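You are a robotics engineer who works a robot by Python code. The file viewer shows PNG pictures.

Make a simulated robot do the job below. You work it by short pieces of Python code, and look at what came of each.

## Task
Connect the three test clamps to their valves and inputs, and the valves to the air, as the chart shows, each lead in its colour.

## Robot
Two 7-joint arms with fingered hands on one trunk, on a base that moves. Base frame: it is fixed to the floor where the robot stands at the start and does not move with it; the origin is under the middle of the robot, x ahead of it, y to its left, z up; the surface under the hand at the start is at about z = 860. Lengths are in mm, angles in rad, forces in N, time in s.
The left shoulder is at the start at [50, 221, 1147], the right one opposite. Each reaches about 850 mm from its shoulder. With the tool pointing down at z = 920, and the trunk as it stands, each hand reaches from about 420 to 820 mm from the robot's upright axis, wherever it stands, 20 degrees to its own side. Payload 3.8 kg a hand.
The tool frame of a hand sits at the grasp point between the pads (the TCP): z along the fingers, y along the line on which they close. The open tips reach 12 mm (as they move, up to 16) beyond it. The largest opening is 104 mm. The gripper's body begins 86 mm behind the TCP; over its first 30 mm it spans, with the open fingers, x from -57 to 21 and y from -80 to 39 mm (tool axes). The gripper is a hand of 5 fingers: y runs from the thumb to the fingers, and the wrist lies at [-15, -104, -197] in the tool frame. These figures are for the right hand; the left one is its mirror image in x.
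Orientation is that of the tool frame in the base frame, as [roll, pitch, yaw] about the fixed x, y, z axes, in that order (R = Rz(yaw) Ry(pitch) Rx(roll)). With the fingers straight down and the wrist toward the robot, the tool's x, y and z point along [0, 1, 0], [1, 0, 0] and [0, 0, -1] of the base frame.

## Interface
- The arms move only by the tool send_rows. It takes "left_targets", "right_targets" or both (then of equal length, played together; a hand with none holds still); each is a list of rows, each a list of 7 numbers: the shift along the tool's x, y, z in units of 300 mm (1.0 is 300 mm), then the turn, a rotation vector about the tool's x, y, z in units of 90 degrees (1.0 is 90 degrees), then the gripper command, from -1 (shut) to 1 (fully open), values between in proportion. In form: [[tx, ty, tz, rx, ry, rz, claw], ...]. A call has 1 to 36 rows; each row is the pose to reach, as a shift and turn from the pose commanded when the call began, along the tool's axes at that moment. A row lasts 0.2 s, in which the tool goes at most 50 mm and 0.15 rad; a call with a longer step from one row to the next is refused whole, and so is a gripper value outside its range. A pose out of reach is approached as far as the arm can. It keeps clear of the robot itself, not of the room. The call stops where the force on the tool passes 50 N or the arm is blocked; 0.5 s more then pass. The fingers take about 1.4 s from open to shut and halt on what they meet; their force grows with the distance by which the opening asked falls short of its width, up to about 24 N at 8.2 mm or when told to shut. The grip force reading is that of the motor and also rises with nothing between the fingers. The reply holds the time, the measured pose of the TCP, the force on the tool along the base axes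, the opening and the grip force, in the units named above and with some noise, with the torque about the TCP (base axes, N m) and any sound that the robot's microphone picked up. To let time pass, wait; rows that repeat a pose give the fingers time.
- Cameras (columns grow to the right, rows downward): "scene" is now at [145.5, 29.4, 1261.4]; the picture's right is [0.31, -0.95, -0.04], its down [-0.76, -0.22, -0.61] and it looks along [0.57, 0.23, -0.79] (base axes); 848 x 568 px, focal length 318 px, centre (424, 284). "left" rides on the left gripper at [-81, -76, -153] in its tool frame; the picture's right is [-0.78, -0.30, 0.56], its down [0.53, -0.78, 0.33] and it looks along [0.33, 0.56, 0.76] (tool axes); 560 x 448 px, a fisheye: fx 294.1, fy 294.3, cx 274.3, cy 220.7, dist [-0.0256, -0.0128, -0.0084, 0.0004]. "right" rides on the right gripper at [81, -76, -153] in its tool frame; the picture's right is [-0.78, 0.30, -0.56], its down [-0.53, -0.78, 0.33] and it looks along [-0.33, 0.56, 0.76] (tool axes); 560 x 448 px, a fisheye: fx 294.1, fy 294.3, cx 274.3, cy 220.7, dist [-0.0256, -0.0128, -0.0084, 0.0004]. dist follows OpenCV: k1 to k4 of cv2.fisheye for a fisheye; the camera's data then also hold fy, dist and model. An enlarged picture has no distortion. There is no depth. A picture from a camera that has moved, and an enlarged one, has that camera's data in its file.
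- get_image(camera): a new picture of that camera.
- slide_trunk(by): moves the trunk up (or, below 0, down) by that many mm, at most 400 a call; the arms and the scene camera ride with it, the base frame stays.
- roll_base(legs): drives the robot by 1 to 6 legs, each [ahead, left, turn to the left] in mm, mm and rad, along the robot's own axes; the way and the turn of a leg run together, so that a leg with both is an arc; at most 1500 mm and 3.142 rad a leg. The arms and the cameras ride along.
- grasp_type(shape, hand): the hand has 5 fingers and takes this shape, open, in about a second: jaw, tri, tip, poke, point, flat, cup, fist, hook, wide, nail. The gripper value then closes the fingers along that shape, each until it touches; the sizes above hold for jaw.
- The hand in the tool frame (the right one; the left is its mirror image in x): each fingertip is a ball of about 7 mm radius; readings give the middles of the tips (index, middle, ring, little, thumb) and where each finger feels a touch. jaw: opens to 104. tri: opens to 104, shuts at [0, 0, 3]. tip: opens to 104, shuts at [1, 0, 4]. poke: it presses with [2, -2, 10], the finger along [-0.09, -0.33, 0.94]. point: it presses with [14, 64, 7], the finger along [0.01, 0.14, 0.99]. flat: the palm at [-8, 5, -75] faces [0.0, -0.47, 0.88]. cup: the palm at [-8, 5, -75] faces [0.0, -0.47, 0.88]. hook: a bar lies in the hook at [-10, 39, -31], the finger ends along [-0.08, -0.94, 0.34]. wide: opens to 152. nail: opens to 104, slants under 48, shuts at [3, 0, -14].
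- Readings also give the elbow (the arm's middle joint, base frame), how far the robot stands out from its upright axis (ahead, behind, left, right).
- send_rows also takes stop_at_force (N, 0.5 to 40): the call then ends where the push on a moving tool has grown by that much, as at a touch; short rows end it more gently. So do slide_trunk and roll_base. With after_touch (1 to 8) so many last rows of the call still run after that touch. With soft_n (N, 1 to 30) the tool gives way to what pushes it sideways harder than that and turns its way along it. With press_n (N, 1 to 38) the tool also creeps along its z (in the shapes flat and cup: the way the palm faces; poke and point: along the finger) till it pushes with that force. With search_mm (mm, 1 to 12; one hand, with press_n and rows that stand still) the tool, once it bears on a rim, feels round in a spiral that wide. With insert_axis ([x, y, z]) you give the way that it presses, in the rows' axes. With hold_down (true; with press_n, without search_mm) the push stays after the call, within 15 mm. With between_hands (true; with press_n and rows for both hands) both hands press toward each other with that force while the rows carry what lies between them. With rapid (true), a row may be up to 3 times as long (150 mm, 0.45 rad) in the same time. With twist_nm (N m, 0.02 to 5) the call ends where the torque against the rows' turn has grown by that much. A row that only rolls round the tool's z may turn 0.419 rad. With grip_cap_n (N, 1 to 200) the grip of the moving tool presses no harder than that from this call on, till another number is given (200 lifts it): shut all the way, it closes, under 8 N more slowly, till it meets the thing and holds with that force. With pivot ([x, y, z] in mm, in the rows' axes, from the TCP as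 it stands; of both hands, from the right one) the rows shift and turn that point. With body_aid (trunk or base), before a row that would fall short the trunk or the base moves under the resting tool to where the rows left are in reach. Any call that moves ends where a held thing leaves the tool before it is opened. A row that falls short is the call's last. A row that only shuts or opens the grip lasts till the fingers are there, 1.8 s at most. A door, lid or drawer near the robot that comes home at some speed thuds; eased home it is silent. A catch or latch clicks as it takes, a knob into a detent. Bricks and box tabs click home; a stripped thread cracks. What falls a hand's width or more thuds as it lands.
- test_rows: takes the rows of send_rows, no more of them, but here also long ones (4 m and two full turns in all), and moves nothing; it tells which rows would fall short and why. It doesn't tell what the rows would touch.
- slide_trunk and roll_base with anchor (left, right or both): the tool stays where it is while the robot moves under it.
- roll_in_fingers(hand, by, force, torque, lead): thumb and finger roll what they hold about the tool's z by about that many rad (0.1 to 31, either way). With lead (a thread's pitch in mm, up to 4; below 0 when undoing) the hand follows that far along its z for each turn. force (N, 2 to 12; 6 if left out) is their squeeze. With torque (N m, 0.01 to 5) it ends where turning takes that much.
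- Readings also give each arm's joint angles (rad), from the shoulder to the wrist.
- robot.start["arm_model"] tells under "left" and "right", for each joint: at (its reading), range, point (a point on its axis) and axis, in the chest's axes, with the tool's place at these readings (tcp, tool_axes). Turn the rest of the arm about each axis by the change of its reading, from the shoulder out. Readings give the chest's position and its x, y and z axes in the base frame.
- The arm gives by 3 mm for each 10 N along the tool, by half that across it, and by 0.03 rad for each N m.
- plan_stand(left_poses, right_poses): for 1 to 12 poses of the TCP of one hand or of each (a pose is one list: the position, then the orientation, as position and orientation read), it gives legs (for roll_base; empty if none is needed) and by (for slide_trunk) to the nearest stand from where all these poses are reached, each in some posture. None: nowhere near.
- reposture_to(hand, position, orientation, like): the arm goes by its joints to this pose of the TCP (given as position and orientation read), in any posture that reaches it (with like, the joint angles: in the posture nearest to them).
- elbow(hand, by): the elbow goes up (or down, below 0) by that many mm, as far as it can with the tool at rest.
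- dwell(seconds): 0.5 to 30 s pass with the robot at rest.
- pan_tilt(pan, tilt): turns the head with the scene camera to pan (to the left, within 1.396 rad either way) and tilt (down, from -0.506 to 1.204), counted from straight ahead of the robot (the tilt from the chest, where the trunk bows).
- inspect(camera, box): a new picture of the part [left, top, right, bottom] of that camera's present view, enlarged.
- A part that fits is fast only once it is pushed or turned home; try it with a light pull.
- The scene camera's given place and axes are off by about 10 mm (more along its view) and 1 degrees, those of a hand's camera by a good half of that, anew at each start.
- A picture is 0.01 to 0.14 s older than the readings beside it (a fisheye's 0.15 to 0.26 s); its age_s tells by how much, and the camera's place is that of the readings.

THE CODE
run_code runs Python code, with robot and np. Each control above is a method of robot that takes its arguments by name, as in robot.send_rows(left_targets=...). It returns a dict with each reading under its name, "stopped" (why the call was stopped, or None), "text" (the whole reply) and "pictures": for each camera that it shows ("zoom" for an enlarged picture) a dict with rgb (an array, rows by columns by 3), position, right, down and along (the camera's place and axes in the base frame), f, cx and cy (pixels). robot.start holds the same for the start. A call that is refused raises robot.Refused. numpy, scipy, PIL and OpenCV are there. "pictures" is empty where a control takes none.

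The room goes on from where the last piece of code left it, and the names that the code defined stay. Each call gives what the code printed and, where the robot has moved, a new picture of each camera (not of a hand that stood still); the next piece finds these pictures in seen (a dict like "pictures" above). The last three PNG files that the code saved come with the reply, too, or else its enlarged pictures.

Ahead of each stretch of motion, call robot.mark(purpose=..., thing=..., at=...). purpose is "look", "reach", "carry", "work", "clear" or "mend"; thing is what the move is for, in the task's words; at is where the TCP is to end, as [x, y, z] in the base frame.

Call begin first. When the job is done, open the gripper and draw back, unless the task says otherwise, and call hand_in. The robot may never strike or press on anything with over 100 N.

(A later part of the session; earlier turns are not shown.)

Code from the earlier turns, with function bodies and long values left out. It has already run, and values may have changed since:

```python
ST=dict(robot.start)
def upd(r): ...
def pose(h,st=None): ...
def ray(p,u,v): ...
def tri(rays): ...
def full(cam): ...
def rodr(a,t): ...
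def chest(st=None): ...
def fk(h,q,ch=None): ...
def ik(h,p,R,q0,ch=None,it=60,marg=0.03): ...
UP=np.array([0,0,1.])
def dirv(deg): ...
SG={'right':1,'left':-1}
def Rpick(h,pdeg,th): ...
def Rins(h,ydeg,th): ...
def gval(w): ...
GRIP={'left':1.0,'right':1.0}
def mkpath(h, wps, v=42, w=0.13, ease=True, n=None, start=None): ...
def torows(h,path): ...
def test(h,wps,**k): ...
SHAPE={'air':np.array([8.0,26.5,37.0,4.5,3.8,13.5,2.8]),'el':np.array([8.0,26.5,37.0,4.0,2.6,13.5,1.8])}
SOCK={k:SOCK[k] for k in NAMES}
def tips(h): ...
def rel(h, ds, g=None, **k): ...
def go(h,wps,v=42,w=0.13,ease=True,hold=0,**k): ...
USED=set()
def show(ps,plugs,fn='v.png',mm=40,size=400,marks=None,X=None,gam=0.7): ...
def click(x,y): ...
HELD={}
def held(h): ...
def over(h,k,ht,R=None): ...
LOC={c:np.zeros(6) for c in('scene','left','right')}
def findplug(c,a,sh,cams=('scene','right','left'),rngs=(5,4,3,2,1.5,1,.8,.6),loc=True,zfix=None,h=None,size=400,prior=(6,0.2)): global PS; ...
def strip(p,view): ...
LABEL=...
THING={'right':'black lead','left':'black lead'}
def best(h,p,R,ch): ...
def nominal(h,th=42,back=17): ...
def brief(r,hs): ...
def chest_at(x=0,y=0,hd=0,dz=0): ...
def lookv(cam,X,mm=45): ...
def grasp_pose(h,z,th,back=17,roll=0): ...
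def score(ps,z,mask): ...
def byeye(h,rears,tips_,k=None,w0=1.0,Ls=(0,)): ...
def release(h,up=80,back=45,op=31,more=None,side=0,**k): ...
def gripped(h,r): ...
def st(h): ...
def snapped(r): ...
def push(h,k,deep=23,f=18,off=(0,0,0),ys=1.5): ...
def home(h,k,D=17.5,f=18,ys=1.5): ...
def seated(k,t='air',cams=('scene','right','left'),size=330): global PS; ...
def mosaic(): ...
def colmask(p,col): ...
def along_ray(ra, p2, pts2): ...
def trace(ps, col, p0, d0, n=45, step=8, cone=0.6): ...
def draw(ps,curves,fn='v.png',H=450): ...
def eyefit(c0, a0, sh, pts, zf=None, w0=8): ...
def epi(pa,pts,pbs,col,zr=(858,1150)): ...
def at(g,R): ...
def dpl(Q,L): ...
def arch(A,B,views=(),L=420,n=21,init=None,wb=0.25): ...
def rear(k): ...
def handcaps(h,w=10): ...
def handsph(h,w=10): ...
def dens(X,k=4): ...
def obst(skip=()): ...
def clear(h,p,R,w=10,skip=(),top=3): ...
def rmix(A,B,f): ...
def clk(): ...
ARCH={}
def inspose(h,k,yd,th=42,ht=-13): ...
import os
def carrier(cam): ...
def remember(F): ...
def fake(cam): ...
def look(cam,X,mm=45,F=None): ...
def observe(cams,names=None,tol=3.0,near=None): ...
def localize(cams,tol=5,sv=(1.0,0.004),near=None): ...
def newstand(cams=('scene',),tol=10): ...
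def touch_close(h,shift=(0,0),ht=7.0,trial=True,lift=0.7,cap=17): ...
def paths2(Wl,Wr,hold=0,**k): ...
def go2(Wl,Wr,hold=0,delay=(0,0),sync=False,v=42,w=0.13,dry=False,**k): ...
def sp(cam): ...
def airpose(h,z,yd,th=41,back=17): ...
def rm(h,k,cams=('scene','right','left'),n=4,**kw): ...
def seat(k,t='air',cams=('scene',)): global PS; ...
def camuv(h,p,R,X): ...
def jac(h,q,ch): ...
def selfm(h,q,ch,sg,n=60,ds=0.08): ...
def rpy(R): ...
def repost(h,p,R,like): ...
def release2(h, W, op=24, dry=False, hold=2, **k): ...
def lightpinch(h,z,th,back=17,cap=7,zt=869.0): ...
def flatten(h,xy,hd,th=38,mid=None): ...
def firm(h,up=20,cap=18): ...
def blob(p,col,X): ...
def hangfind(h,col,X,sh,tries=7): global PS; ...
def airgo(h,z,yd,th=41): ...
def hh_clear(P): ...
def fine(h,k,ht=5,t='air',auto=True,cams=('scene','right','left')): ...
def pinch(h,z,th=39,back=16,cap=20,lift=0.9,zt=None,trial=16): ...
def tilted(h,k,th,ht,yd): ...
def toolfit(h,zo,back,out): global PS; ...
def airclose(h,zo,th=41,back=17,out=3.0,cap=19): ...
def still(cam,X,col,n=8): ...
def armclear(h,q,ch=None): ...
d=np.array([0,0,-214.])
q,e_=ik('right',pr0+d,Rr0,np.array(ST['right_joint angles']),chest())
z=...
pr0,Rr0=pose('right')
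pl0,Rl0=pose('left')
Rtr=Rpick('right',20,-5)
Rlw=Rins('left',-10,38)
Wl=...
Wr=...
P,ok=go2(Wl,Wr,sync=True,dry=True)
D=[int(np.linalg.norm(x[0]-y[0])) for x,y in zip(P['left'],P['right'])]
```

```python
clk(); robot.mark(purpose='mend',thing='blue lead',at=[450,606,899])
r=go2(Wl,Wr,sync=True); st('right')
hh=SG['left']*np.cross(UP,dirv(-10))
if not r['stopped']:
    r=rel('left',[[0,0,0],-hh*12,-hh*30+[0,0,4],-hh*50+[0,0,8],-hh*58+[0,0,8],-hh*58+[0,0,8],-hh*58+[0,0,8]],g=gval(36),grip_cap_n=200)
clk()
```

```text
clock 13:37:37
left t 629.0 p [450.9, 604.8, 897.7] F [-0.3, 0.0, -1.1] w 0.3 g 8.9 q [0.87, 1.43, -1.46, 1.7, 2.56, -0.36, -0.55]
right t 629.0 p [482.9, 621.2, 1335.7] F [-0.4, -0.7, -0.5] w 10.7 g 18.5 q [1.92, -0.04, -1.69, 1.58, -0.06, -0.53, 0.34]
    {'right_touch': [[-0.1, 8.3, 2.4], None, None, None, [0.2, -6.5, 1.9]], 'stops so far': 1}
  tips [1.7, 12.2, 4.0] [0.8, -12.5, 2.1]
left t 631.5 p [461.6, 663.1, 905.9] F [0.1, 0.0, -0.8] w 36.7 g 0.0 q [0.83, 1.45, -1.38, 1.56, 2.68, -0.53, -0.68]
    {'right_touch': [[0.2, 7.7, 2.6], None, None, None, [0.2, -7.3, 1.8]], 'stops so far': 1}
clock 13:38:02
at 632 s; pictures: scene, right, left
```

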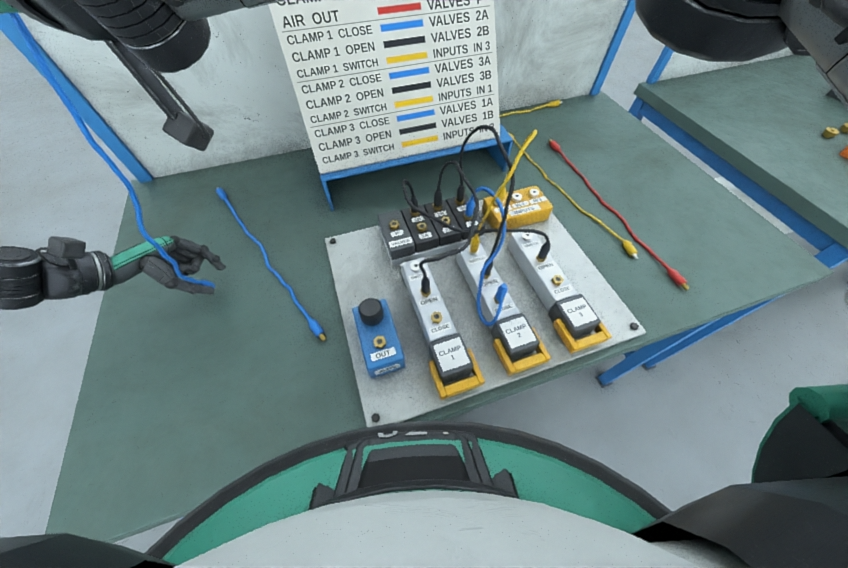

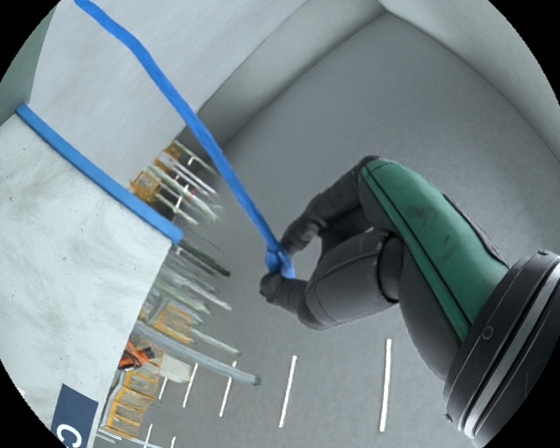

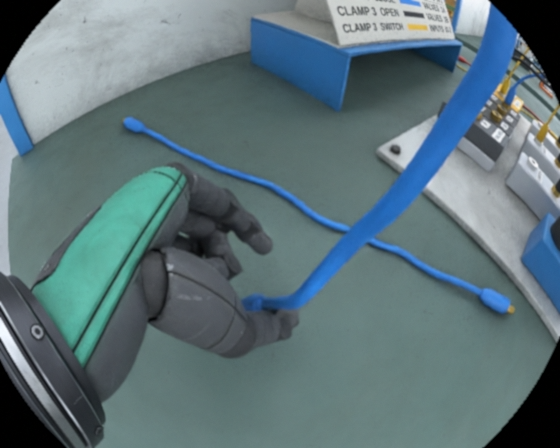

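```python
clk(); LOC['left']=np.zeros(6); S_,L_=sp('scene'),sp('left')
o,d=ray(L_,252,302); X=o+d*(867-o[2])/d[2]; print(X)
PS=[lookv(c_,X+[0,-10,10],mm=60) for c_ in ('scene','left')]; show(PS,[],X=X+[0,-10,10],size=420,mm=58,marks={'x':X}); clk()
```

```text
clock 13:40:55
[463.31 675.77 867.  ]
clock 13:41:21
at 635 s; pictures: v.png
```

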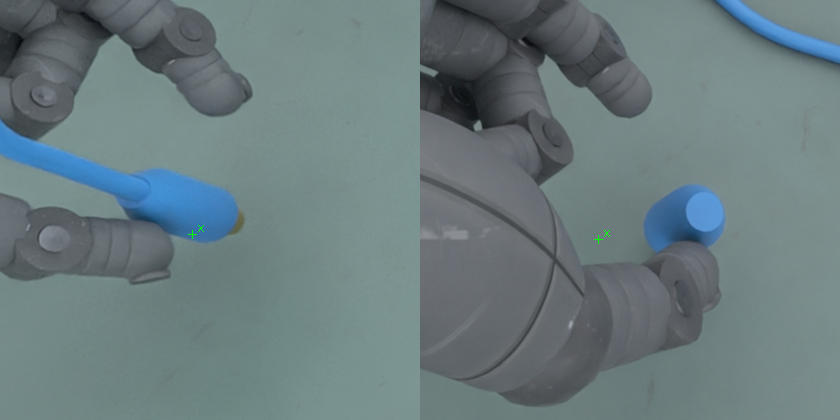

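```python
clk(); 
c,e=tri([click(195,208),click(680,222)]); print(c,e)
r=rel('right',[[0,0,-d] for d in (2,4,6,7,7,7,7,7,7,7)],g=-1)
X=np.array([458,635,885.]); PS=[lookv(c_,X,mm=65) for c_ in ('scene','left')]; show(PS,[],X=X,size=420,mm=62,marks={'x':X}); clk()
```

```text
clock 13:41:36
[449.82 658.59 894.42] [1.4011392534426366, 1.401139253442643]
right t 640.8 p [480.7, 623.1, 1329.6] F [-0.1, 0.4, -0.6] w 9.8 g 18.6 q [1.86, -0.03, -1.65, 1.58, -0.04, -0.54, 0.25]
    {'right_touch': [[0.3, 6.4, 2.4], None, None, None, [1.2, -7.4, 1.9]], 'stops so far': 1}
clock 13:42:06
at 642 s; pictures: scene, right, v.png
```

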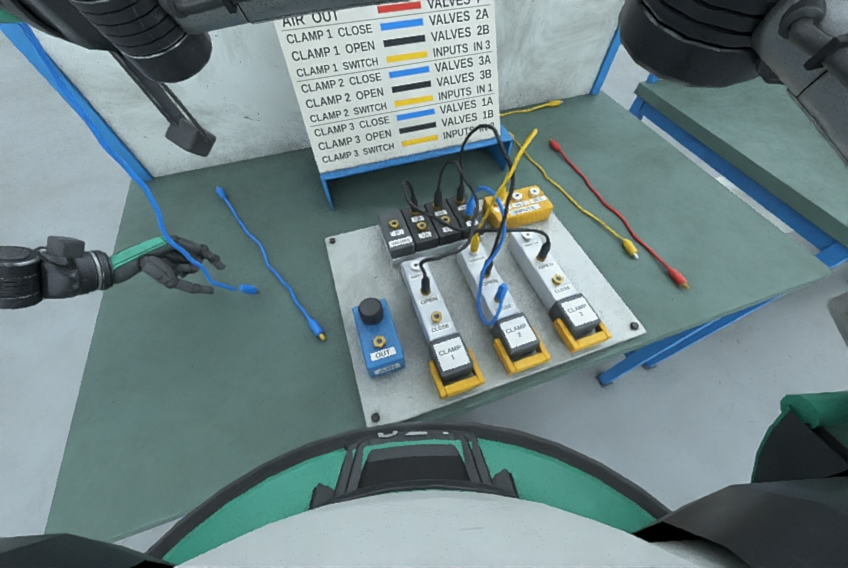

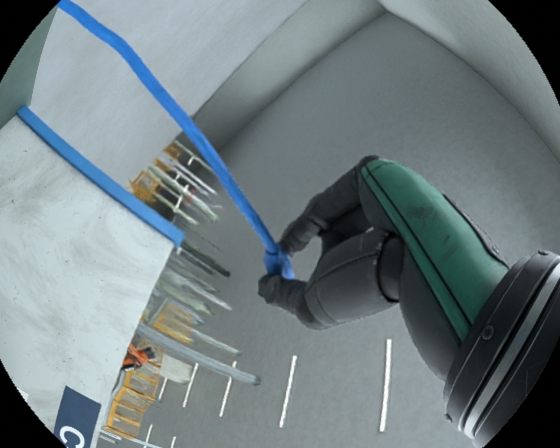

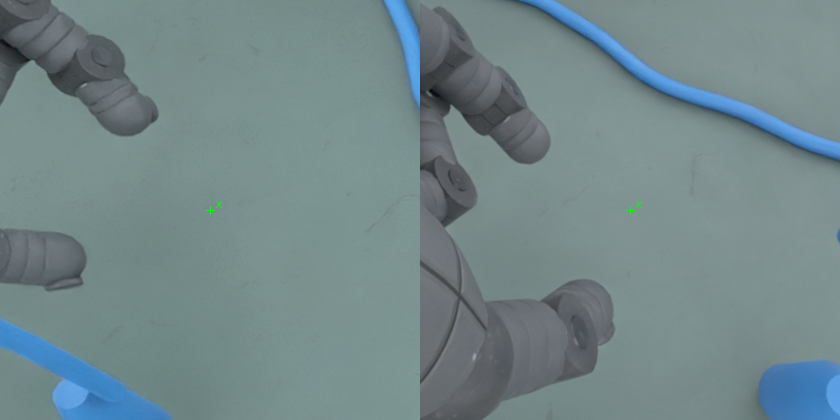

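```python
clk(); r=rel('right',[[0,0,-d] for d in (1.5,3,4.5,6,7,8,8,8,8,8,8,8)],g=-1)
X=np.array([445,615,885.]); PS=[lookv(c_,X,mm=85) for c_ in ('scene','left')]; show(PS,[],X=X,size=420,mm=82,marks={'x':X}); clk()
```

```text
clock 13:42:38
right t 646.8 p [482.3, 623.5, 1319.9] F [0.0, 0.1, -0.4] w 7.1 g 19.4 q [1.77, -0.03, -1.61, 1.58, -0.05, -0.54, 0.16]
   STOPPED: stopped in row 7 (right hand): the held thing left the tool; the commanded pose is now the measured one {'heard': 'thud', 'stops so far': 1}
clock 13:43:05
at 648 s; pictures: scene, right, v.png
```

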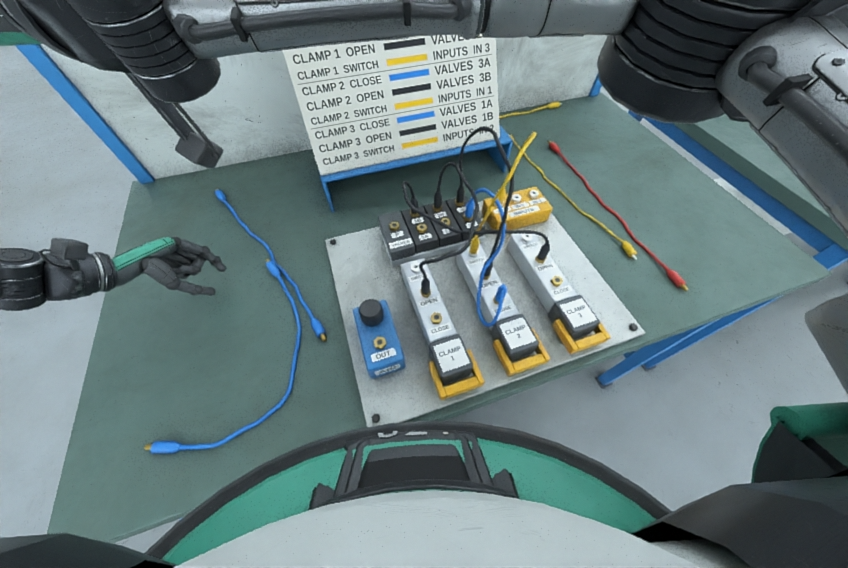

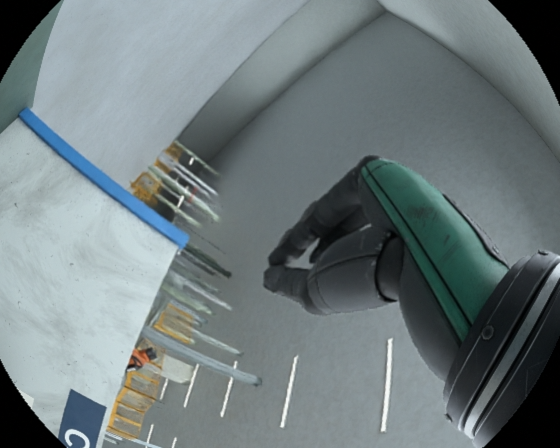

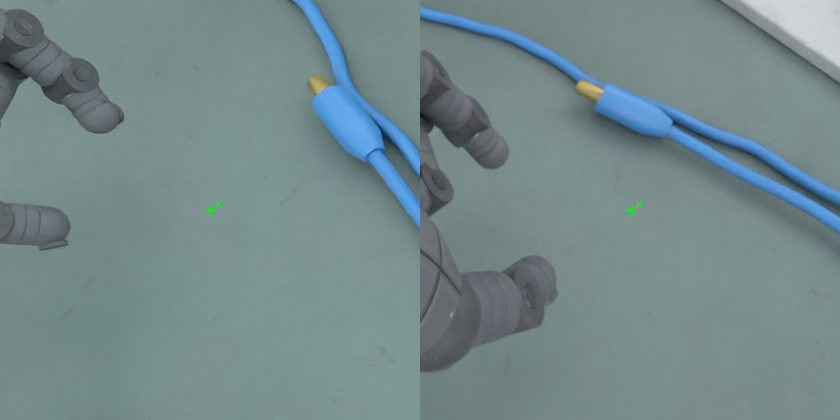

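```python
clk(); S_=full('scene'); LOC['scene']=np.zeros(6); LOC['left']=np.zeros(6)
def onplane(p,x,y,z=866.5):
    o,d=ray(p,x,y); return o+d*(z-o[2])/d[2]
PL={}
for nm,(f_,r_) in {'B2n':((321,335),(313,319)),'B3f':((268,262),(277,277)),'B3n':((152,447),(180,446)),'B2f':((217,189),(224,200))}.items():
    F_=onplane(S_,*f_); Rr_=onplane(S_,*r_); a_=(F_-Rr_)/np.linalg.norm(F_-Rr_); PL[nm]=(F_,a_,SHAPE['air']); print(nm,np.round(F_),round(np.degrees(np.arctan2(a_[1],a_[0]))))
z=findplug(PL['B2n'][0],PL['B2n'][1],SHAPE['air'],cams=('scene','left'),loc=False,rngs=(6,5,4,3,2,1.5,1,.8,.6),prior=(8,0.3),size=330); PL['B2n']=z[:3]
for b_ in ((-1,342,-5),(-10,342,15),(-25,420,10),(-25,420,25),(-40,500,0),(-40,500,20)):
  for dz in (100,0):
    ch=chest_at(*b_,dz); o={}
    for hh_ in ('right','left'): o[hh_]=round(float(best(hh_,*grasp_pose(hh_,(z[0],z[1]*[1,1,0]),39)[:2],ch)[0]),2)
    o['C1r']=round(float(best('right',*inspose('right','C1',20),ch)[0]),2); o['C1l']=round(float(best('left',*inspose('left','C1',-10),ch)[0]),2); o['2A']=round(float(best('left',*inspose('left','2A',25),ch)[0]),2)
    print(b_,dz,o)
clk()
```

```text
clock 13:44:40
B2n [336. 475. 866.] -156
B3f [516. 588. 866.] 28
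B3n [191. 716. 866.] 83
B2f [764. 737. 866.] 30
face [337.17 474.9  864.68] axis [-0.9  -0.44 -0.  ] deg -154.0 [(170, 0.0), (213, 0.0)]
(-1, 342, -5) 100 {'right': -1.0, 'left': 0.19, 'C1r': 0.26, 'C1l': 0.16, '2A': 0.69}
(-1, 342, -5) 0 {'right': -1.0, 'left': 0.16, 'C1r': -1.0, 'C1l': -1.0, '2A': 0.55}
(-10, 342, 15) 100 {'right': -1.0, 'left': -1.0, 'C1r': 0.07, 'C1l': 0.41, '2A': 0.38}
(-10, 342, 15) 0 {'right': -1.0, 'left': -1.0, 'C1r': -1.0, 'C1l': 0.17, '2A': 0.41}
(-25, 420, 10) 100 {'right': -1.0, 'left': -1.0, 'C1r': 0.23, 'C1l': 0.54, '2A': 0.19}
(-25, 420, 10) 0 {'right': -1.0, 'left': -1.0, 'C1r': -1.0, 'C1l': 0.32, '2A': 0.24}
(-25, 420, 25) 100 {'right': 0.05, 'left': -1.0, 'C1r': 0.13, 'C1l': 0.53, '2A': -1.0}
(-25, 420, 25) 0 {'right': 0.1, 'left': -1.0, 'C1r': -1.0, 'C1l': 0.49, '2A': -1.0}
(-40, 500, 0) 100 {'right': -1.0, 'left': -1.0, 'C1r': 0.4, 'C1l': 0.64, '2A': 0.06}
(-40, 500, 0) 0 {'right': -1.0, 'left': -1.0, 'C1r': 0.26, 'C1l': 0.46, '2A': 0.16}
(-40, 500, 20) 100 {'right': 0.12, 'left': -1.0, 'C1r': 0.34, 'C1l': 0.33, '2A': -1.0}
(-40, 500, 20) 0 {'right': 0.1, 'left': -1.0, 'C1r': 0.12, 'C1l': 0.29, '2A': -1.0}
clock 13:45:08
at 648 s; pictures: v.png
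```

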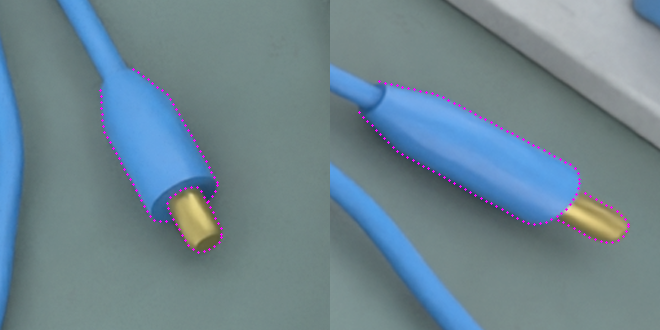

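```python
clk(); h='left'; zN=(np.r_[PL['B2n'][0][:2],867.0],dirv(206),SHAPE['air']); tg,Rg,g=grasp_pose(h,zN,38,16); p0,R0=pose(h)
print(best(h,tg,Rg,chest()), ST['left_joint angles'])
HELD[h]=nominal(h,38,16)+(SHAPE['air'],); HELD[h]=(np.array([9.5,-0.5,16.0]),np.array([0.616,0,0.788]),SHAPE['air'])
for yd in (-20,-5,10,25): print(yd,clear(h,*inspose(h,'C1',yd,38),skip=('C1',)),round(best(h,*inspose(h,'C1',yd,38),chest())[0],2))
for p_,yd in (([400,120,1170],25),([420,100,1170],40),([450,40,1160],35),([470,0,1150],22)):
    R_=Rins('right',yd,42); print(p_,yd,camuv('right',np.array(p_,float),R_,SOCK['C1']+[0,0,20]),camuv('right',np.array(p_,float),R_,SOCK['2A']+[0,0,20]),round(best('right',p_,R_,chest())[0],2))
Ro=Rins('right',35,42); pr0,Rr0=pose('right')
Wr=[([500,420,1330],rmix(Rr0,Ro,0.4),gval(30),40),([480,180,1260],rmix(Rr0,Ro,0.9),gval(30),40),([450,40,1160],Ro,gval(30),35)]
Wl=[([440,620,960],rmix(R0,Rg,0.25),gval(30),30),([380,520,960],rmix(R0,Rg,0.85),gval(26),30),(tg+[0,0,45],Rg,gval(26),25),(tg+[0,0,10],Rg,gval(26),14)]
P,ok=go2(Wl,Wr,delay=(5,0),dry=True); print(hh_clear(P)); print([clear(h,q_[0],q_[1],w=26,top=1) for q_ in P['left'][::4]]); clk()
```

```text
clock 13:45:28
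(np.float64(0.17252674342313346), array([ 1.46,  0.25, -2.38,  0.95,  2.34, -1.83,  2.28]), array([ 319.44,  586.5 , 1217.36])) [0.815, 1.445, -1.375, 1.55, 2.684, -0.527, -0.686]
-20 {'O1-2B': ('i', 1), 'O1': ('i', 5), 'nutO1': ('i', 30)} 0.28
-5 {'O1-2B': ('i', 2), 'O1': ('i', 6), 'nutO1': ('i', 29)} 0.21
10 {'O1-2B': ('i', 11), 'O1': ('i', 12), 'nutO1': ('i', 30)} 0.19
25 {'O1': ('i', 18), 'O1-2B': ('i', 22), 'nutOUT': ('k', 28)} 0.23
[400, 120, 1170] 25 (array([180., 320.]), 454) (array([298., 247.]), 460) 0.61
[420, 100, 1170] 40 (array([178., 290.]), 475) (array([306., 247.]), 459) 0.63
[450, 40, 1160] 35 (array([141., 280.]), 503) (array([259., 230.]), 472) 0.57
[470, 0, 1150] 22 (array([104., 302.]), 514) (array([207., 233.]), 480) 0.67
29 rows every row is in reach
left 
211
[{'nutOUT': ('t', 318)}, {'nutOUT': ('t', 318)}, {'nutOUT': ('t', 279)}, {'nutOUT': ('t', 238)}, {'O3-1B': ('c', 195)}, {'nutOUT': ('t', 165)}, {'nutOUT': ('t', 110)}, {'nutOUT': ('t', 110)}]
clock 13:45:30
at 648 s; pictures: scene
```

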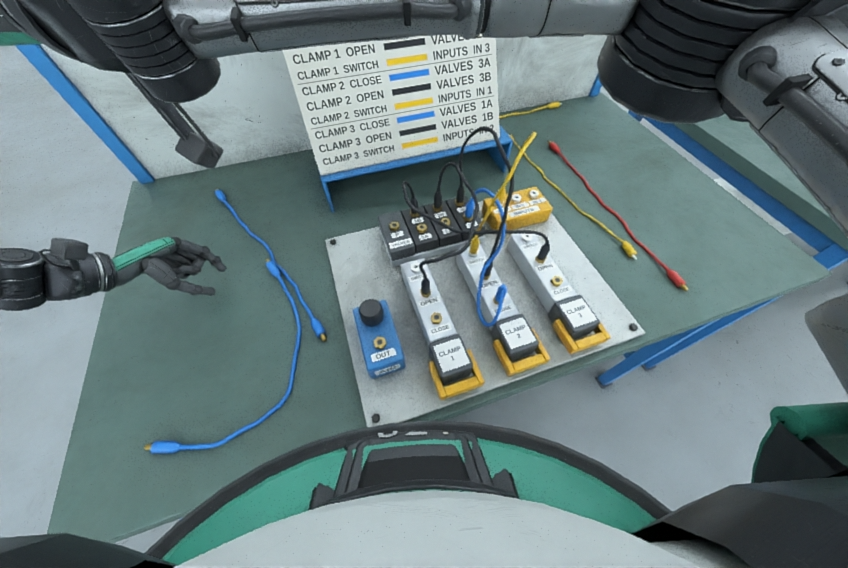

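```python
clk()
_obst0=obst
def obst(skip=()):
    O,L=_obst0(skip); kb=SOCK['OUT']+np.array([62,17,3.]); return np.vstack([O,np.r_[kb,22]]),L+['KNOB']
Wr[-1]=([470,10,1150],Rins('right',28,42),gval(30),35)
robot.mark(purpose='reach',thing='blue lead',at=tg.tolist())
r=go2(Wl,Wr,delay=(5,0),hold=2,grip_cap_n=200)
LOC['left']=np.zeros(6); z=findplug(zN[0],zN[1],SHAPE['air'],cams=('scene','left'),h=h,loc=False,size=360); print(tips(h).mean(0),z[0]-16*z[1])
print([clear(h,*inspose(h,'C1',yd,38),skip=('C1',),top=4) for yd in (10,25)]); clk()
```

```text
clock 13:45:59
left t 654.0 p [353.5, 483.9, 878.9] F [-0.7, -0.5, 0.5] w 24.5 g 0.0 q [1.33, 0.38, -2.0, 1.0, 2.05, -1.97, 2.41]
right t 654.0 p [469.6, 10.4, 1148.5] F [0.4, -1.2, 0.0] w 31.1 g 0.1 q [1.58, 1.16, -1.53, 1.29, 2.45, -1.27, -0.33]
    {'stops so far': 1}
face [336.41 474.53 865.97] axis [-0.9  -0.44  0.  ] deg -154.0 [(170, 0.01), (71, 0.14)]
[351.51 482.26 876.35] [350.79 481.55 865.9 ]
[{'O1-2B': ('i', 11), 'O1': ('i', 12), 'KNOB': ('k', 26), 'nutO1': ('i', 30)}, {'O1': ('i', 18), 'O1-2B': ('i', 22), 'nutOUT': ('k', 28), 'nutO1': ('i', 32)}]
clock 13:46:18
at 654 s; pictures: scene, right, left, v.png
```

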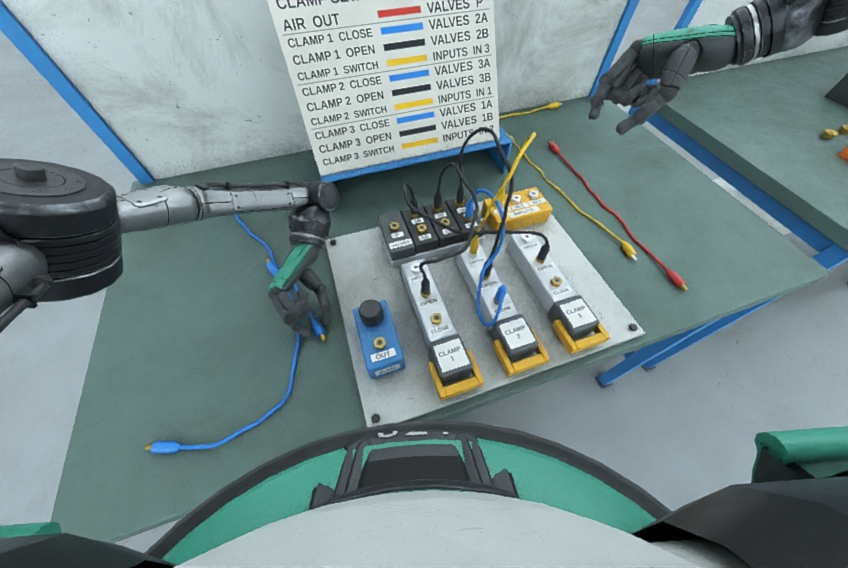

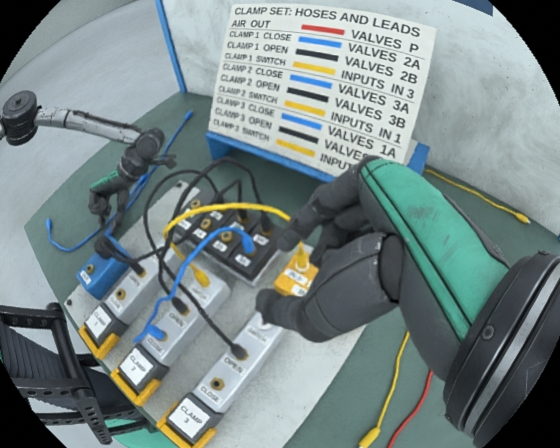

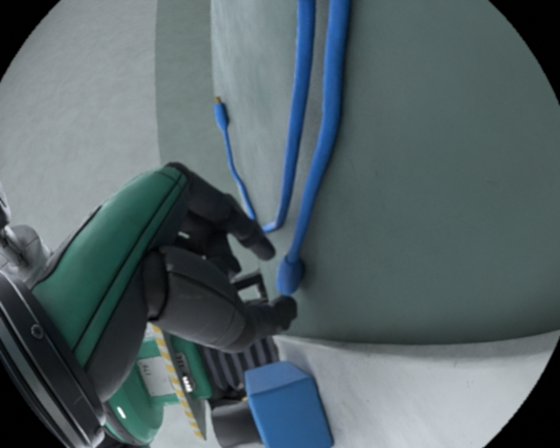

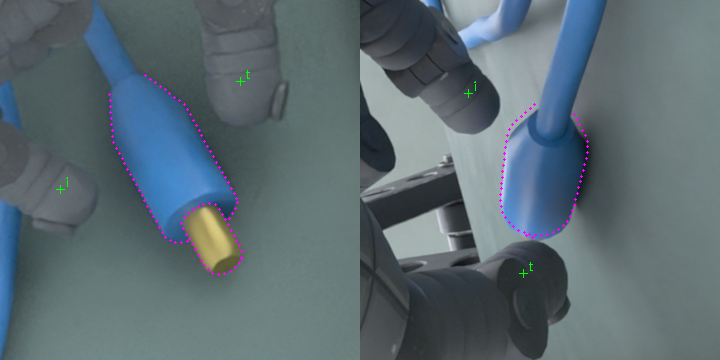

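```python
clk()
def outs(h,r,th=39):
    t=r.get(h+'_touch'); n=np.array([SG[h]*np.cos(np.radians(th)),0,np.sin(np.radians(th))])
    o=[round(float(np.array(t[i])@n),1) for i in (0,4)] if t and t[0] and t[4] else None; print('  touch out',o,'g',r[h+'_grip_force']); return o
r=pinch(h,z,th=38,lift=0.5,cap=14,zt=867.0,trial=14); o=outs(h,r)
p0,R0=pose(h); p1,R1=over(h,'C1',12,Rins(h,18,38))
W=[(p0+[-3,-3,70],rmix(R0,R1,0.2),-1,26),([330,420,1020],rmix(R0,R1,0.7),-1,30),([305,315,1020],R1,-1,28),(p1+[-6,6,25],R1,-1,20),(p1,R1,-1,12)]
tx=test(h,W); print(tx[:250]); print([clear(h,q_[0],q_[1],top=1,skip=('C1',)) for q_ in mkpath(h,W)[::3]])
if o and max(o)<4.6 and tx.startswith('every'):
    robot.mark(purpose='carry',thing='blue lead',at=p1.tolist())
    r=go(h,W,hold=2); st(h); outs(h,r)
    if not r['stopped']: z=rm(h,'C1',n=6)
clk()
```

```text
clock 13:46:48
left t 655.6 p [354.4, 482.0, 870.2] F [-0.6, -0.1, 1.7] w 24.4 g 0.2 q [1.31, 0.36, -2.0, 0.96, 2.03, -1.96, 2.39]
    {'left_touch': [[-2.3, 21.3, 12.9], None, None, None, [-2.5, -24.9, 11.9]], 'stops so far': 1}
  tips-aim [ 1.62 -1.19  0.65]
left t 656.8 p [353.1, 481.3, 870.9] F [-0.9, 2.3, 4.0] w 6.7 g 14.1 q [1.3, 0.36, -2.0, 0.95, 2.04, -1.97, 2.38]
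    {'left_touch': [[-1.2, 10.6, 8.6], None, None, None, [0.3, -8.5, 2.5]], 'stops so far': 1}
  tips [-1.3, 11.2, 5.0] [-0.3, -15.0, 2.8]
left t 658.3 p [353.7, 483.2, 883.1] F [0.4, 0.4, -0.3] w 7.0 g 6.7 q [1.35, 0.38, -2.03, 1.01, 2.07, -1.96, 2.4]
    {'left_touch': [[0.5, 6.0, 4.0], None, None, None, [4.1, -10.7, 2.9]], 'stops so far': 1}
  tips [-0.6, 10.0, 4.1] [4.8, -14.6, 3.3]
  touch out [2.1, -1.4] g 6.7
left hand would fall short: row 14, 15, 16, 17, 18, 19 (row 14: joint 4 at its end (1 is at the shoulder); short by 23.0 mm and 0.122 rad; another posture of the arm reaches the last pose; with body_aid the robot looks for a place from which the rows
[{'KNOB': ('t', 46)}, {'KNOB': ('t', 51)}, {'KNOB': ('t', 50)}, {'KNOB': ('t', 58)}, {'KNOB': ('i', 61)}, {'KNOB': ('i', 70)}, {'O1-2B': ('i', 39)}, {'O1-2B': ('i', 19)}]
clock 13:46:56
at 659 s; pictures: scene, left
```

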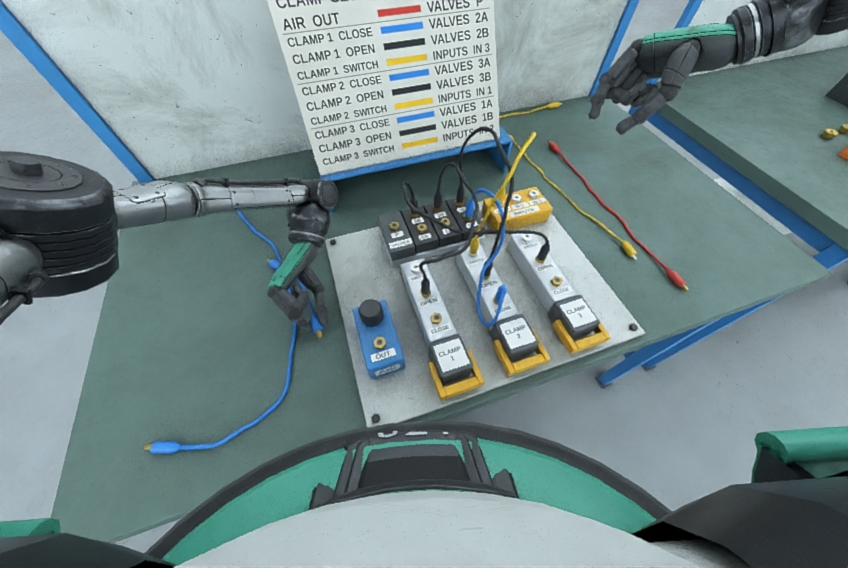

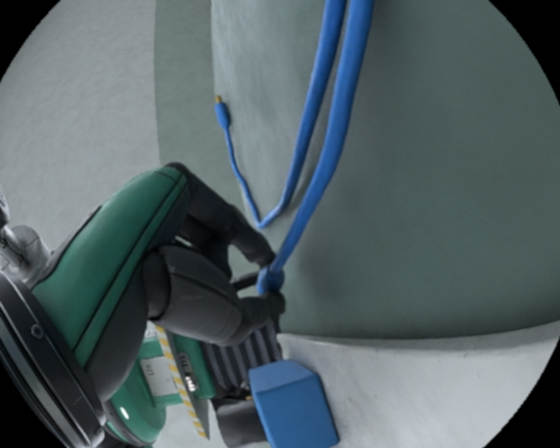

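```python
clk(); robot.mark(purpose='mend',thing='blue lead',at=(pose(h)[0]-[0,0,12]).tolist())
r=rel(h,[[0,0,-d] for d in (5,10,11.8,11.8,11.8,11.8)],g=[-1,-1,-1,gval(23),gval(23),gval(23)],grip_cap_n=200); print(tips(h).mean(0))
LOC['left']=np.zeros(6); z=findplug(zN[0],zN[1],SHAPE['air'],cams=('scene','left'),h=h,loc=False,size=360); print(tips(h).mean(0),z[0]-16*z[1])
p,R=pose(h); c=R.T@(z[0]-p); a=R.T@z[1]; print('out',c@np.array([-a[2],0,a[0]]),'axis',a)
p0,R0=pose(h)
for yd in (35,50,65):
    p1,R1=over(h,'C1',12,Rins(h,yd,38))
    W=[(p0+[-3,-3,70],rmix(R0,R1,0.2),-1,26),([340,410,1015],rmix(R0,R1,0.6),-1,30),([315,310,1010],R1,-1,28),(p1+[-3,6,25],R1,-1,20),(p1,R1,-1,12)]
    print(yd,test(h,W+[(p1-[0,0,28],R1)])[:120],clear(h,p1-[0,0,25],R1,skip=('C1',)),round(best(h,p1,R1,chest())[0],2))
clk()
```

```text
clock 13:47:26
left t 661.5 p [353.9, 482.4, 872.4] F [-0.4, 0.5, 0.6] w 25.4 g 0.1 q [1.32, 0.35, -2.03, 0.96, 2.06, -1.96, 2.38]
    {'stops so far': 1}
[351.41 480.18 870.42]
face [335.01 471.29 868.16] axis [-0.92 -0.38  0.01] deg -157.7 [(170, 0.02), (58, 0.13)]
[351.41 480.18 870.42] [349.81 477.37 867.96]
out 4.515574644900916 axis [0.62 0.06 0.78]
35 every row is in reach
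left fingertips at the last pose, as now bent (base frame): [[330.0, 283.0, 929.0], [288.0, 302.0, {'O1': ('i', 21), 'O1-2B': ('i', 27), 'nutOUT': ('k', 29)} 0.23
50 left hand would fall short: row 12, 13, 14, 15, 16, 17, 18, 19, 20, 21 (row 12: joint 6, 7 at its end (1 is at the shoul {'O1': ('i', 28), 'nutO1': ('i', 34), 'O1-2B': ('i', 34)} 0.3
65 left hand would fall short: row 11, 12, 13, 14, 15, 16, 17, 18, 19, 20 (row 11: the arm would meet the robot's body; sho {'O1': ('i', 32), 'nutO1': ('i', 36), 'O1-2B': ('i', 41)} 0.2
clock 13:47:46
at 661 s; pictures: scene, left, v.png
```

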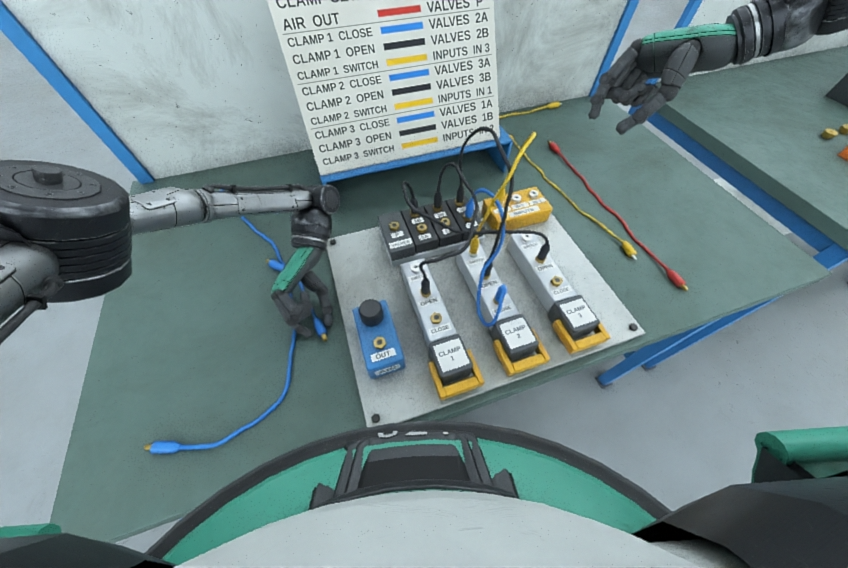

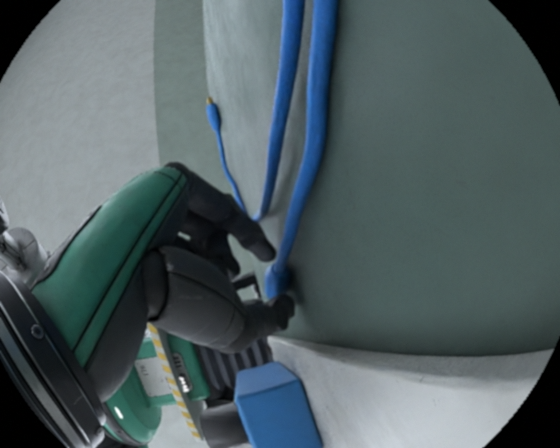

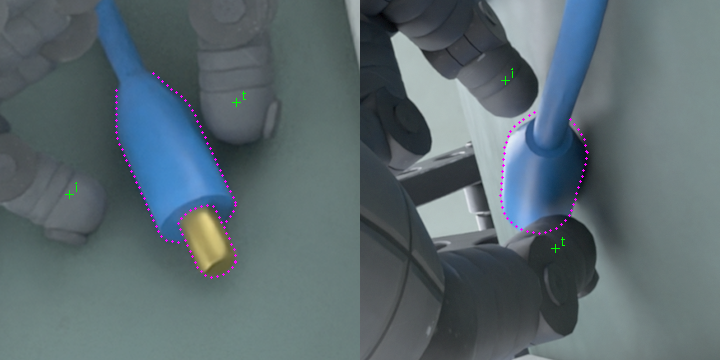

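```python
clk()
def closeat(h,z,th,back=16,out=3.4,cap=14):
    p,R=pose(h); t=tips(h).mean(0); tl=R.T@(t-p); c=R.T@(z[0]-back*z[1]-p); a=R.T@z[1]; n=np.array([SG[h]*a[2],0,-SG[h]*a[0]]); dz=c@n-out
    R1=Rpick(h,np.degrees(np.arctan2(z[1][1],z[1][0])),th); g=np.r_[(z[0]-back*z[1])[:2],t[2]-dz]; g1=g-R1@tl
    P=mkpath(h,[(g1+[0,0,1.2],R1,GRIP[h],3),(g1,R1,GRIP[h],1.2)],w=0.05,ease=False); P+=[P[-1]]
    r=upd(robot.send_rows(**{h+'_targets':torows(h,P)})); brief(r,[h]); print('  tips',tips(h).mean(0),'aim',g)
    up=0.9 if (r.get(h+'_touch') or r[h+'_ft_force'][2]>1.8) else 0
    r=rel(h,[[0,0,up]]*3,g=[GRIP[h],-1,-1],grip_cap_n=cap); st(h); outs(h,r,th)
    robot.mark(purpose='carry',thing=THING[h],at=(pose(h)[0]+[0,0,14]).tolist())
    r=rel(h,[[0,0,d] for d in (2,6,12,14)],g=-1); st(h); return r,outs(h,r,th)
def gripok(h,r,o):
    f=np.array(ST[h+'_fingertips']); return bool(o and 1.2<np.mean(o)<4.0 and abs(f[0,0]-f[4,0])<3.6 and r[h+'_grip_force']>7.5)
r,o=closeat(h,z,38)
p0,R0=pose(h); p1,R1=over(h,'C1',12,Rins(h,32,38))
W=[(p0+[-3,-3,70],rmix(R0,R1,0.2),-1,26),([340,410,1015],rmix(R0,R1,0.6),-1,30),([315,310,1010],R1,-1,28),(p1+[-3,6,25],R1,-1,20),(p1,R1,-1,12)]
tx=test(h,W); print(tx[:150],gripok(h,r,o))
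if gripok(h,r,o) and tx.startswith('every'):
    robot.mark(purpose='carry',thing='blue lead',at=p1.tolist())
    r=go(h,W,hold=2); st(h); outs(h,r)
    if not r['stopped']: z=rm(h,'C1',n=6)
clk()
```

```text
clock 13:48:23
left t 662.4 p [351.9, 478.2, 870.1] F [0.6, -0.9, 0.8] w 25.4 g 0.1 q [1.32, 0.33, -2.04, 0.97, 2.03, -1.96, 2.36]
    {'left_touch': [[-3.9, 19.8, 11.4], None, None, None, None], 'stops so far': 1}
  tips [349.29 476.14 868.1 ] aim [349.81 477.37 869.3 ]
left t 664.3 p [350.9, 477.4, 871.6] F [-0.8, -0.6, -0.9] w 13.4 g 14.2 q [1.32, 0.33, -2.04, 0.97, 2.03, -1.96, 2.36]
    {'left_touch': [[-0.4, 7.1, 3.7], None, None, None, [-0.3, -9.2, 1.9]], 'stops so far': 1}
  tips [-1.0, 11.2, 3.4] [0.0, -14.1, 1.6]
  touch out [2.6, 1.4] g 14.2
left t 665.6 p [350.2, 477.7, 884.6] F [-0.2, -0.1, -0.5] w 13.2 g 13.5 q [1.35, 0.35, -2.02, 1.02, 2.04, -1.98, 2.39]
    {'left_touch': [[-1.0, 7.8, 4.2], None, None, None, [0.4, -9.4, 1.6]], 'stops so far': 1}
  tips [-1.0, 11.2, 3.4] [0.0, -14.1, 1.6]
  touch out [3.4, 0.7] g 13.5
every row is in reach
left fingertips at the last pose, as now bent (base frame): [[326.0, 279.0, 960.0], [290.0, 311.0, 1002.0], [279.0, 325.0, 999.0 True
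left t 670.3 p [313.3, 275.8, 963.0] F [0.4, 0.0, -0.3] w 13.1 g 14.2 q [1.28, 0.38, -1.98, 2.31, 0.18, -1.79, 2.89]
    {'left_touch': [[-1.3, 6.1, 3.0], None, None, None, [-1.1, -8.1, 2.7]], 'stops so far': 1}
  err [-0.49  0.6   1.41] [ 0.06  0.07 -0.04]
  tips [-1.0, 11.2, 3.4] [-1.7, -14.4, 1.5]
  touch out [2.9, 2.6] g 14.2
scene n=7 was 0.12 now 0.11/0.17 ; right n=5 was 0.83 now 0.18/0.24 ; left n=1
scores [(114, 0.0), (108, 1.3), (79, 1.7), (78, 1.9), (42, 2.7)]
tool face [ 9.71 -2.49 13.69] axis [ 0.74 -0.08  0.67] | base axis [-0.16  0.1  -0.98] fit [(51, 0.11), (107, 0.09), (65, 0.1)]
tip - socket [-5.09  2.26 15.34]
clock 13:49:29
at 671 s; pictures: scene, left, v.png
```

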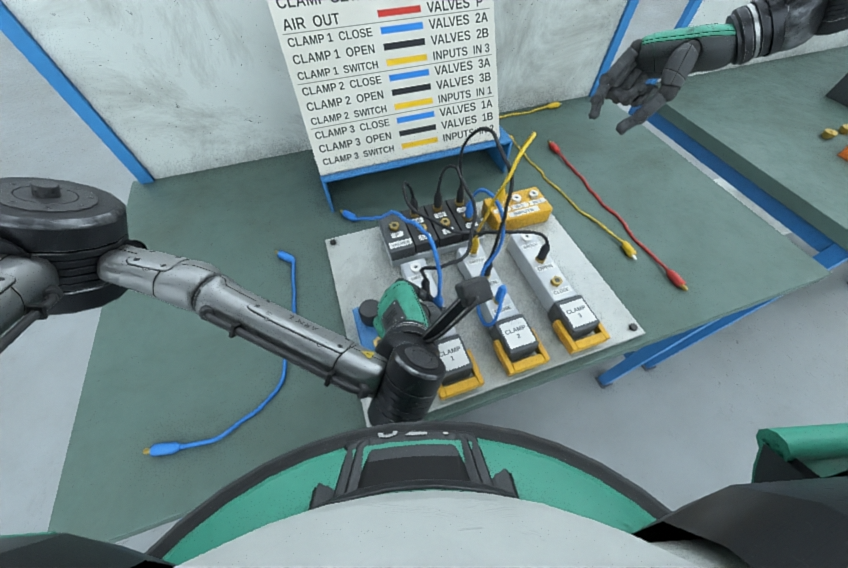

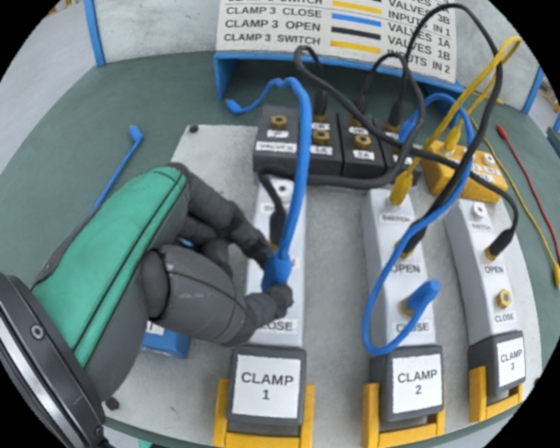

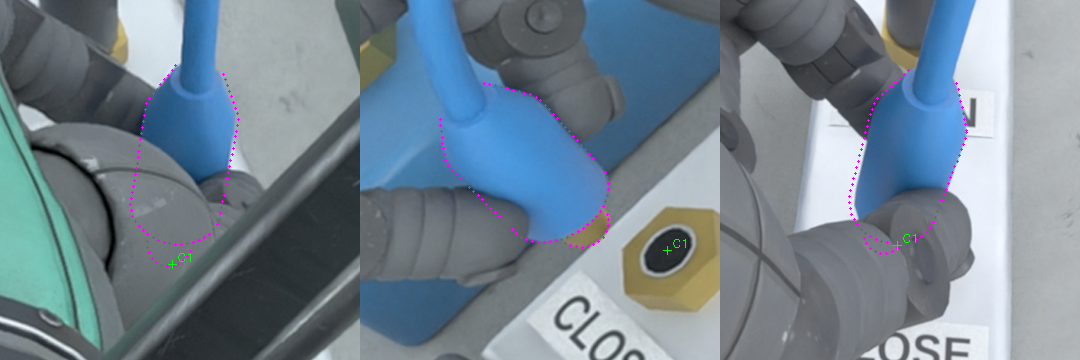

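```python
clk()
def fine(h,k,ht=5,t='air',auto=True,cams=('scene','right','left'),yd=None,cap=19):
    R=pose(h)[1]
    if yd is not None: y=R[:,1]; R=rodr(UP,np.radians(yd)-np.arctan2(y[1],y[0]))@R
    p1,R1=over(h,k,ht,R); tx=test(h,[(p1,R1),(p1-[0,0,ht+22],R1)]); print(clear(h,p1-[0,0,ht+13],R1,skip=(k,)))
    if not tx.startswith('every'): print(tx[:300]); return
    r=go(h,[(p1,R1,-1,6)],w=0.07,hold=2); st(h); outs(h,r)
    if r['stopped']: return
    z=rm(h,k,cams=cams); e=z[0]+13*z[1]-SOCK[k]; tilt=np.degrees(np.arccos(-z[1][2]))
    good=sorted(x[0] for x in z[3])[-2]>45 and max(x[1] for x in z[3] if x[0]>45)<0.2 and np.hypot(*e[:2])<4.5 and tilt<4.5 and abs(e[2]-ht)<4
    print('tilt',round(tilt,1),'good',good)
    if auto and good:
        os.replace('v.png','w.png'); r=push(h,k); seat(k,t,cams=('scene','left' if h=='right' else 'right'))
    return r
def push(h,k,deep=23,f=18,off=(0,0,0),ys=1.5,cap=19):
    c,a,sh=held(h); ht=(c+sh[5]*a-SOCK[k])[2]
    p1,R1=over(h,k,0); p1=p1+np.array(off,float)
    robot.mark(purpose='work',thing=THING[h]+' into '+LABEL[k],at=(p1-[0,0,13]).tolist())
    hs=[x for x in (12,9,6.5,4.5,2.8) if x<ht-1]+[1.3,0,-1.5,-3.3,-5.5]
    r=upd(robot.send_rows(**{h+'_targets':torows(h,[(p1+[0,0,d],R1,-1) for d in hs])},stop_at_force=5)); brief(r,[h])
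    c,a,sh=held(h); e=c+sh[5]*a-SOCK[k]; print('  tip-socket by reading',e)
    if r['stopped'] or (r[h+'_ft_force'][2]>4.2) or e[2]>-1.5: print('ON RIM?'); return r
    return home(h,k,deep-5.5,f,ys)
r=fine('left','C1',yd=24); print(USED); clk()
```

```text
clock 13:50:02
{'nutOUT': ('k', 16), 'O1': ('i', 19), 'O1-2B': ('i', 25)}
left t 672.7 p [315.4, 277.2, 952.4] F [0.2, 0.2, -0.6] w 12.7 g 13.7 q [1.15, 0.53, -2.06, 2.31, -0.26, -1.62, 2.83]
    {'left_touch': [[-1.1, 6.8, 2.5], None, None, None, [-1.0, -8.4, 3.2]], 'stops so far': 1}
  err [ 1.18  0.48 -0.26] [0.03 0.   0.05]
  tips [-1.0, 11.2, 3.4] [-1.0, -12.9, 2.5]
  touch out [2.4, 2.8] g 13.7
scene n=6 was 0.15 now 0.12/0.18 ; right n=3 was 0.81 now 0.02/0.02 ; left n=1
scores [(125, 0.0), (124, 0.1), (122, 0.1), (106, 0.5)]
tool face [11.16 -2.12 13.97] axis [ 0.75 -0.04  0.66] | base axis [ 0.03  0.02 -1.  ] fit [(61, 0.13), (115, 0.12), (52, 0.08)]
tip - socket [1.63 1.69 3.51]
tilt 2.1 good True
left t 675.4 p [314.9, 275.5, 944.5] F [-0.7, 0.3, 3.8] w 12.8 g 14.3 q [0.99, 0.6, -1.93, 2.3, -0.33, -1.54, 2.75]
    {'left_touch': [[-1.3, 6.6, 3.7], None, None, None, [-1.3, -7.9, 2.6]], 'stops so far': 1}
  tip-socket by reading [ 0.37 -0.78 -4.32]
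left t 677.5 p [314.3, 276.3, 932.6] F [0.7, 1.8, 12.9] w 13.8 g 14.0 q [0.86, 0.62, -1.85, 2.26, -0.42, -1.48, 2.69]
    {'left_touch': [[-0.6, 8.2, 3.6], None, None, None, [-1.5, -8.7, 1.8]], 'heard': 'snap', 'stops so far': 1}
  tip-socket by reading [ -0.05  -0.21 -16.2 ] HEARD snap torque [-0.02, -0.02, 0.02]
  tips [-0.6, 11.3, 3.4] [-0.8, -13.9, 1.2]
{'O2', '2B', 'C1', 'O1', '3B', 'S2', '3A', 'O3', 'C2', 'IN1', '1B'}
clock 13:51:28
at 678 s; pictures: scene, left, w.png, v.png
```

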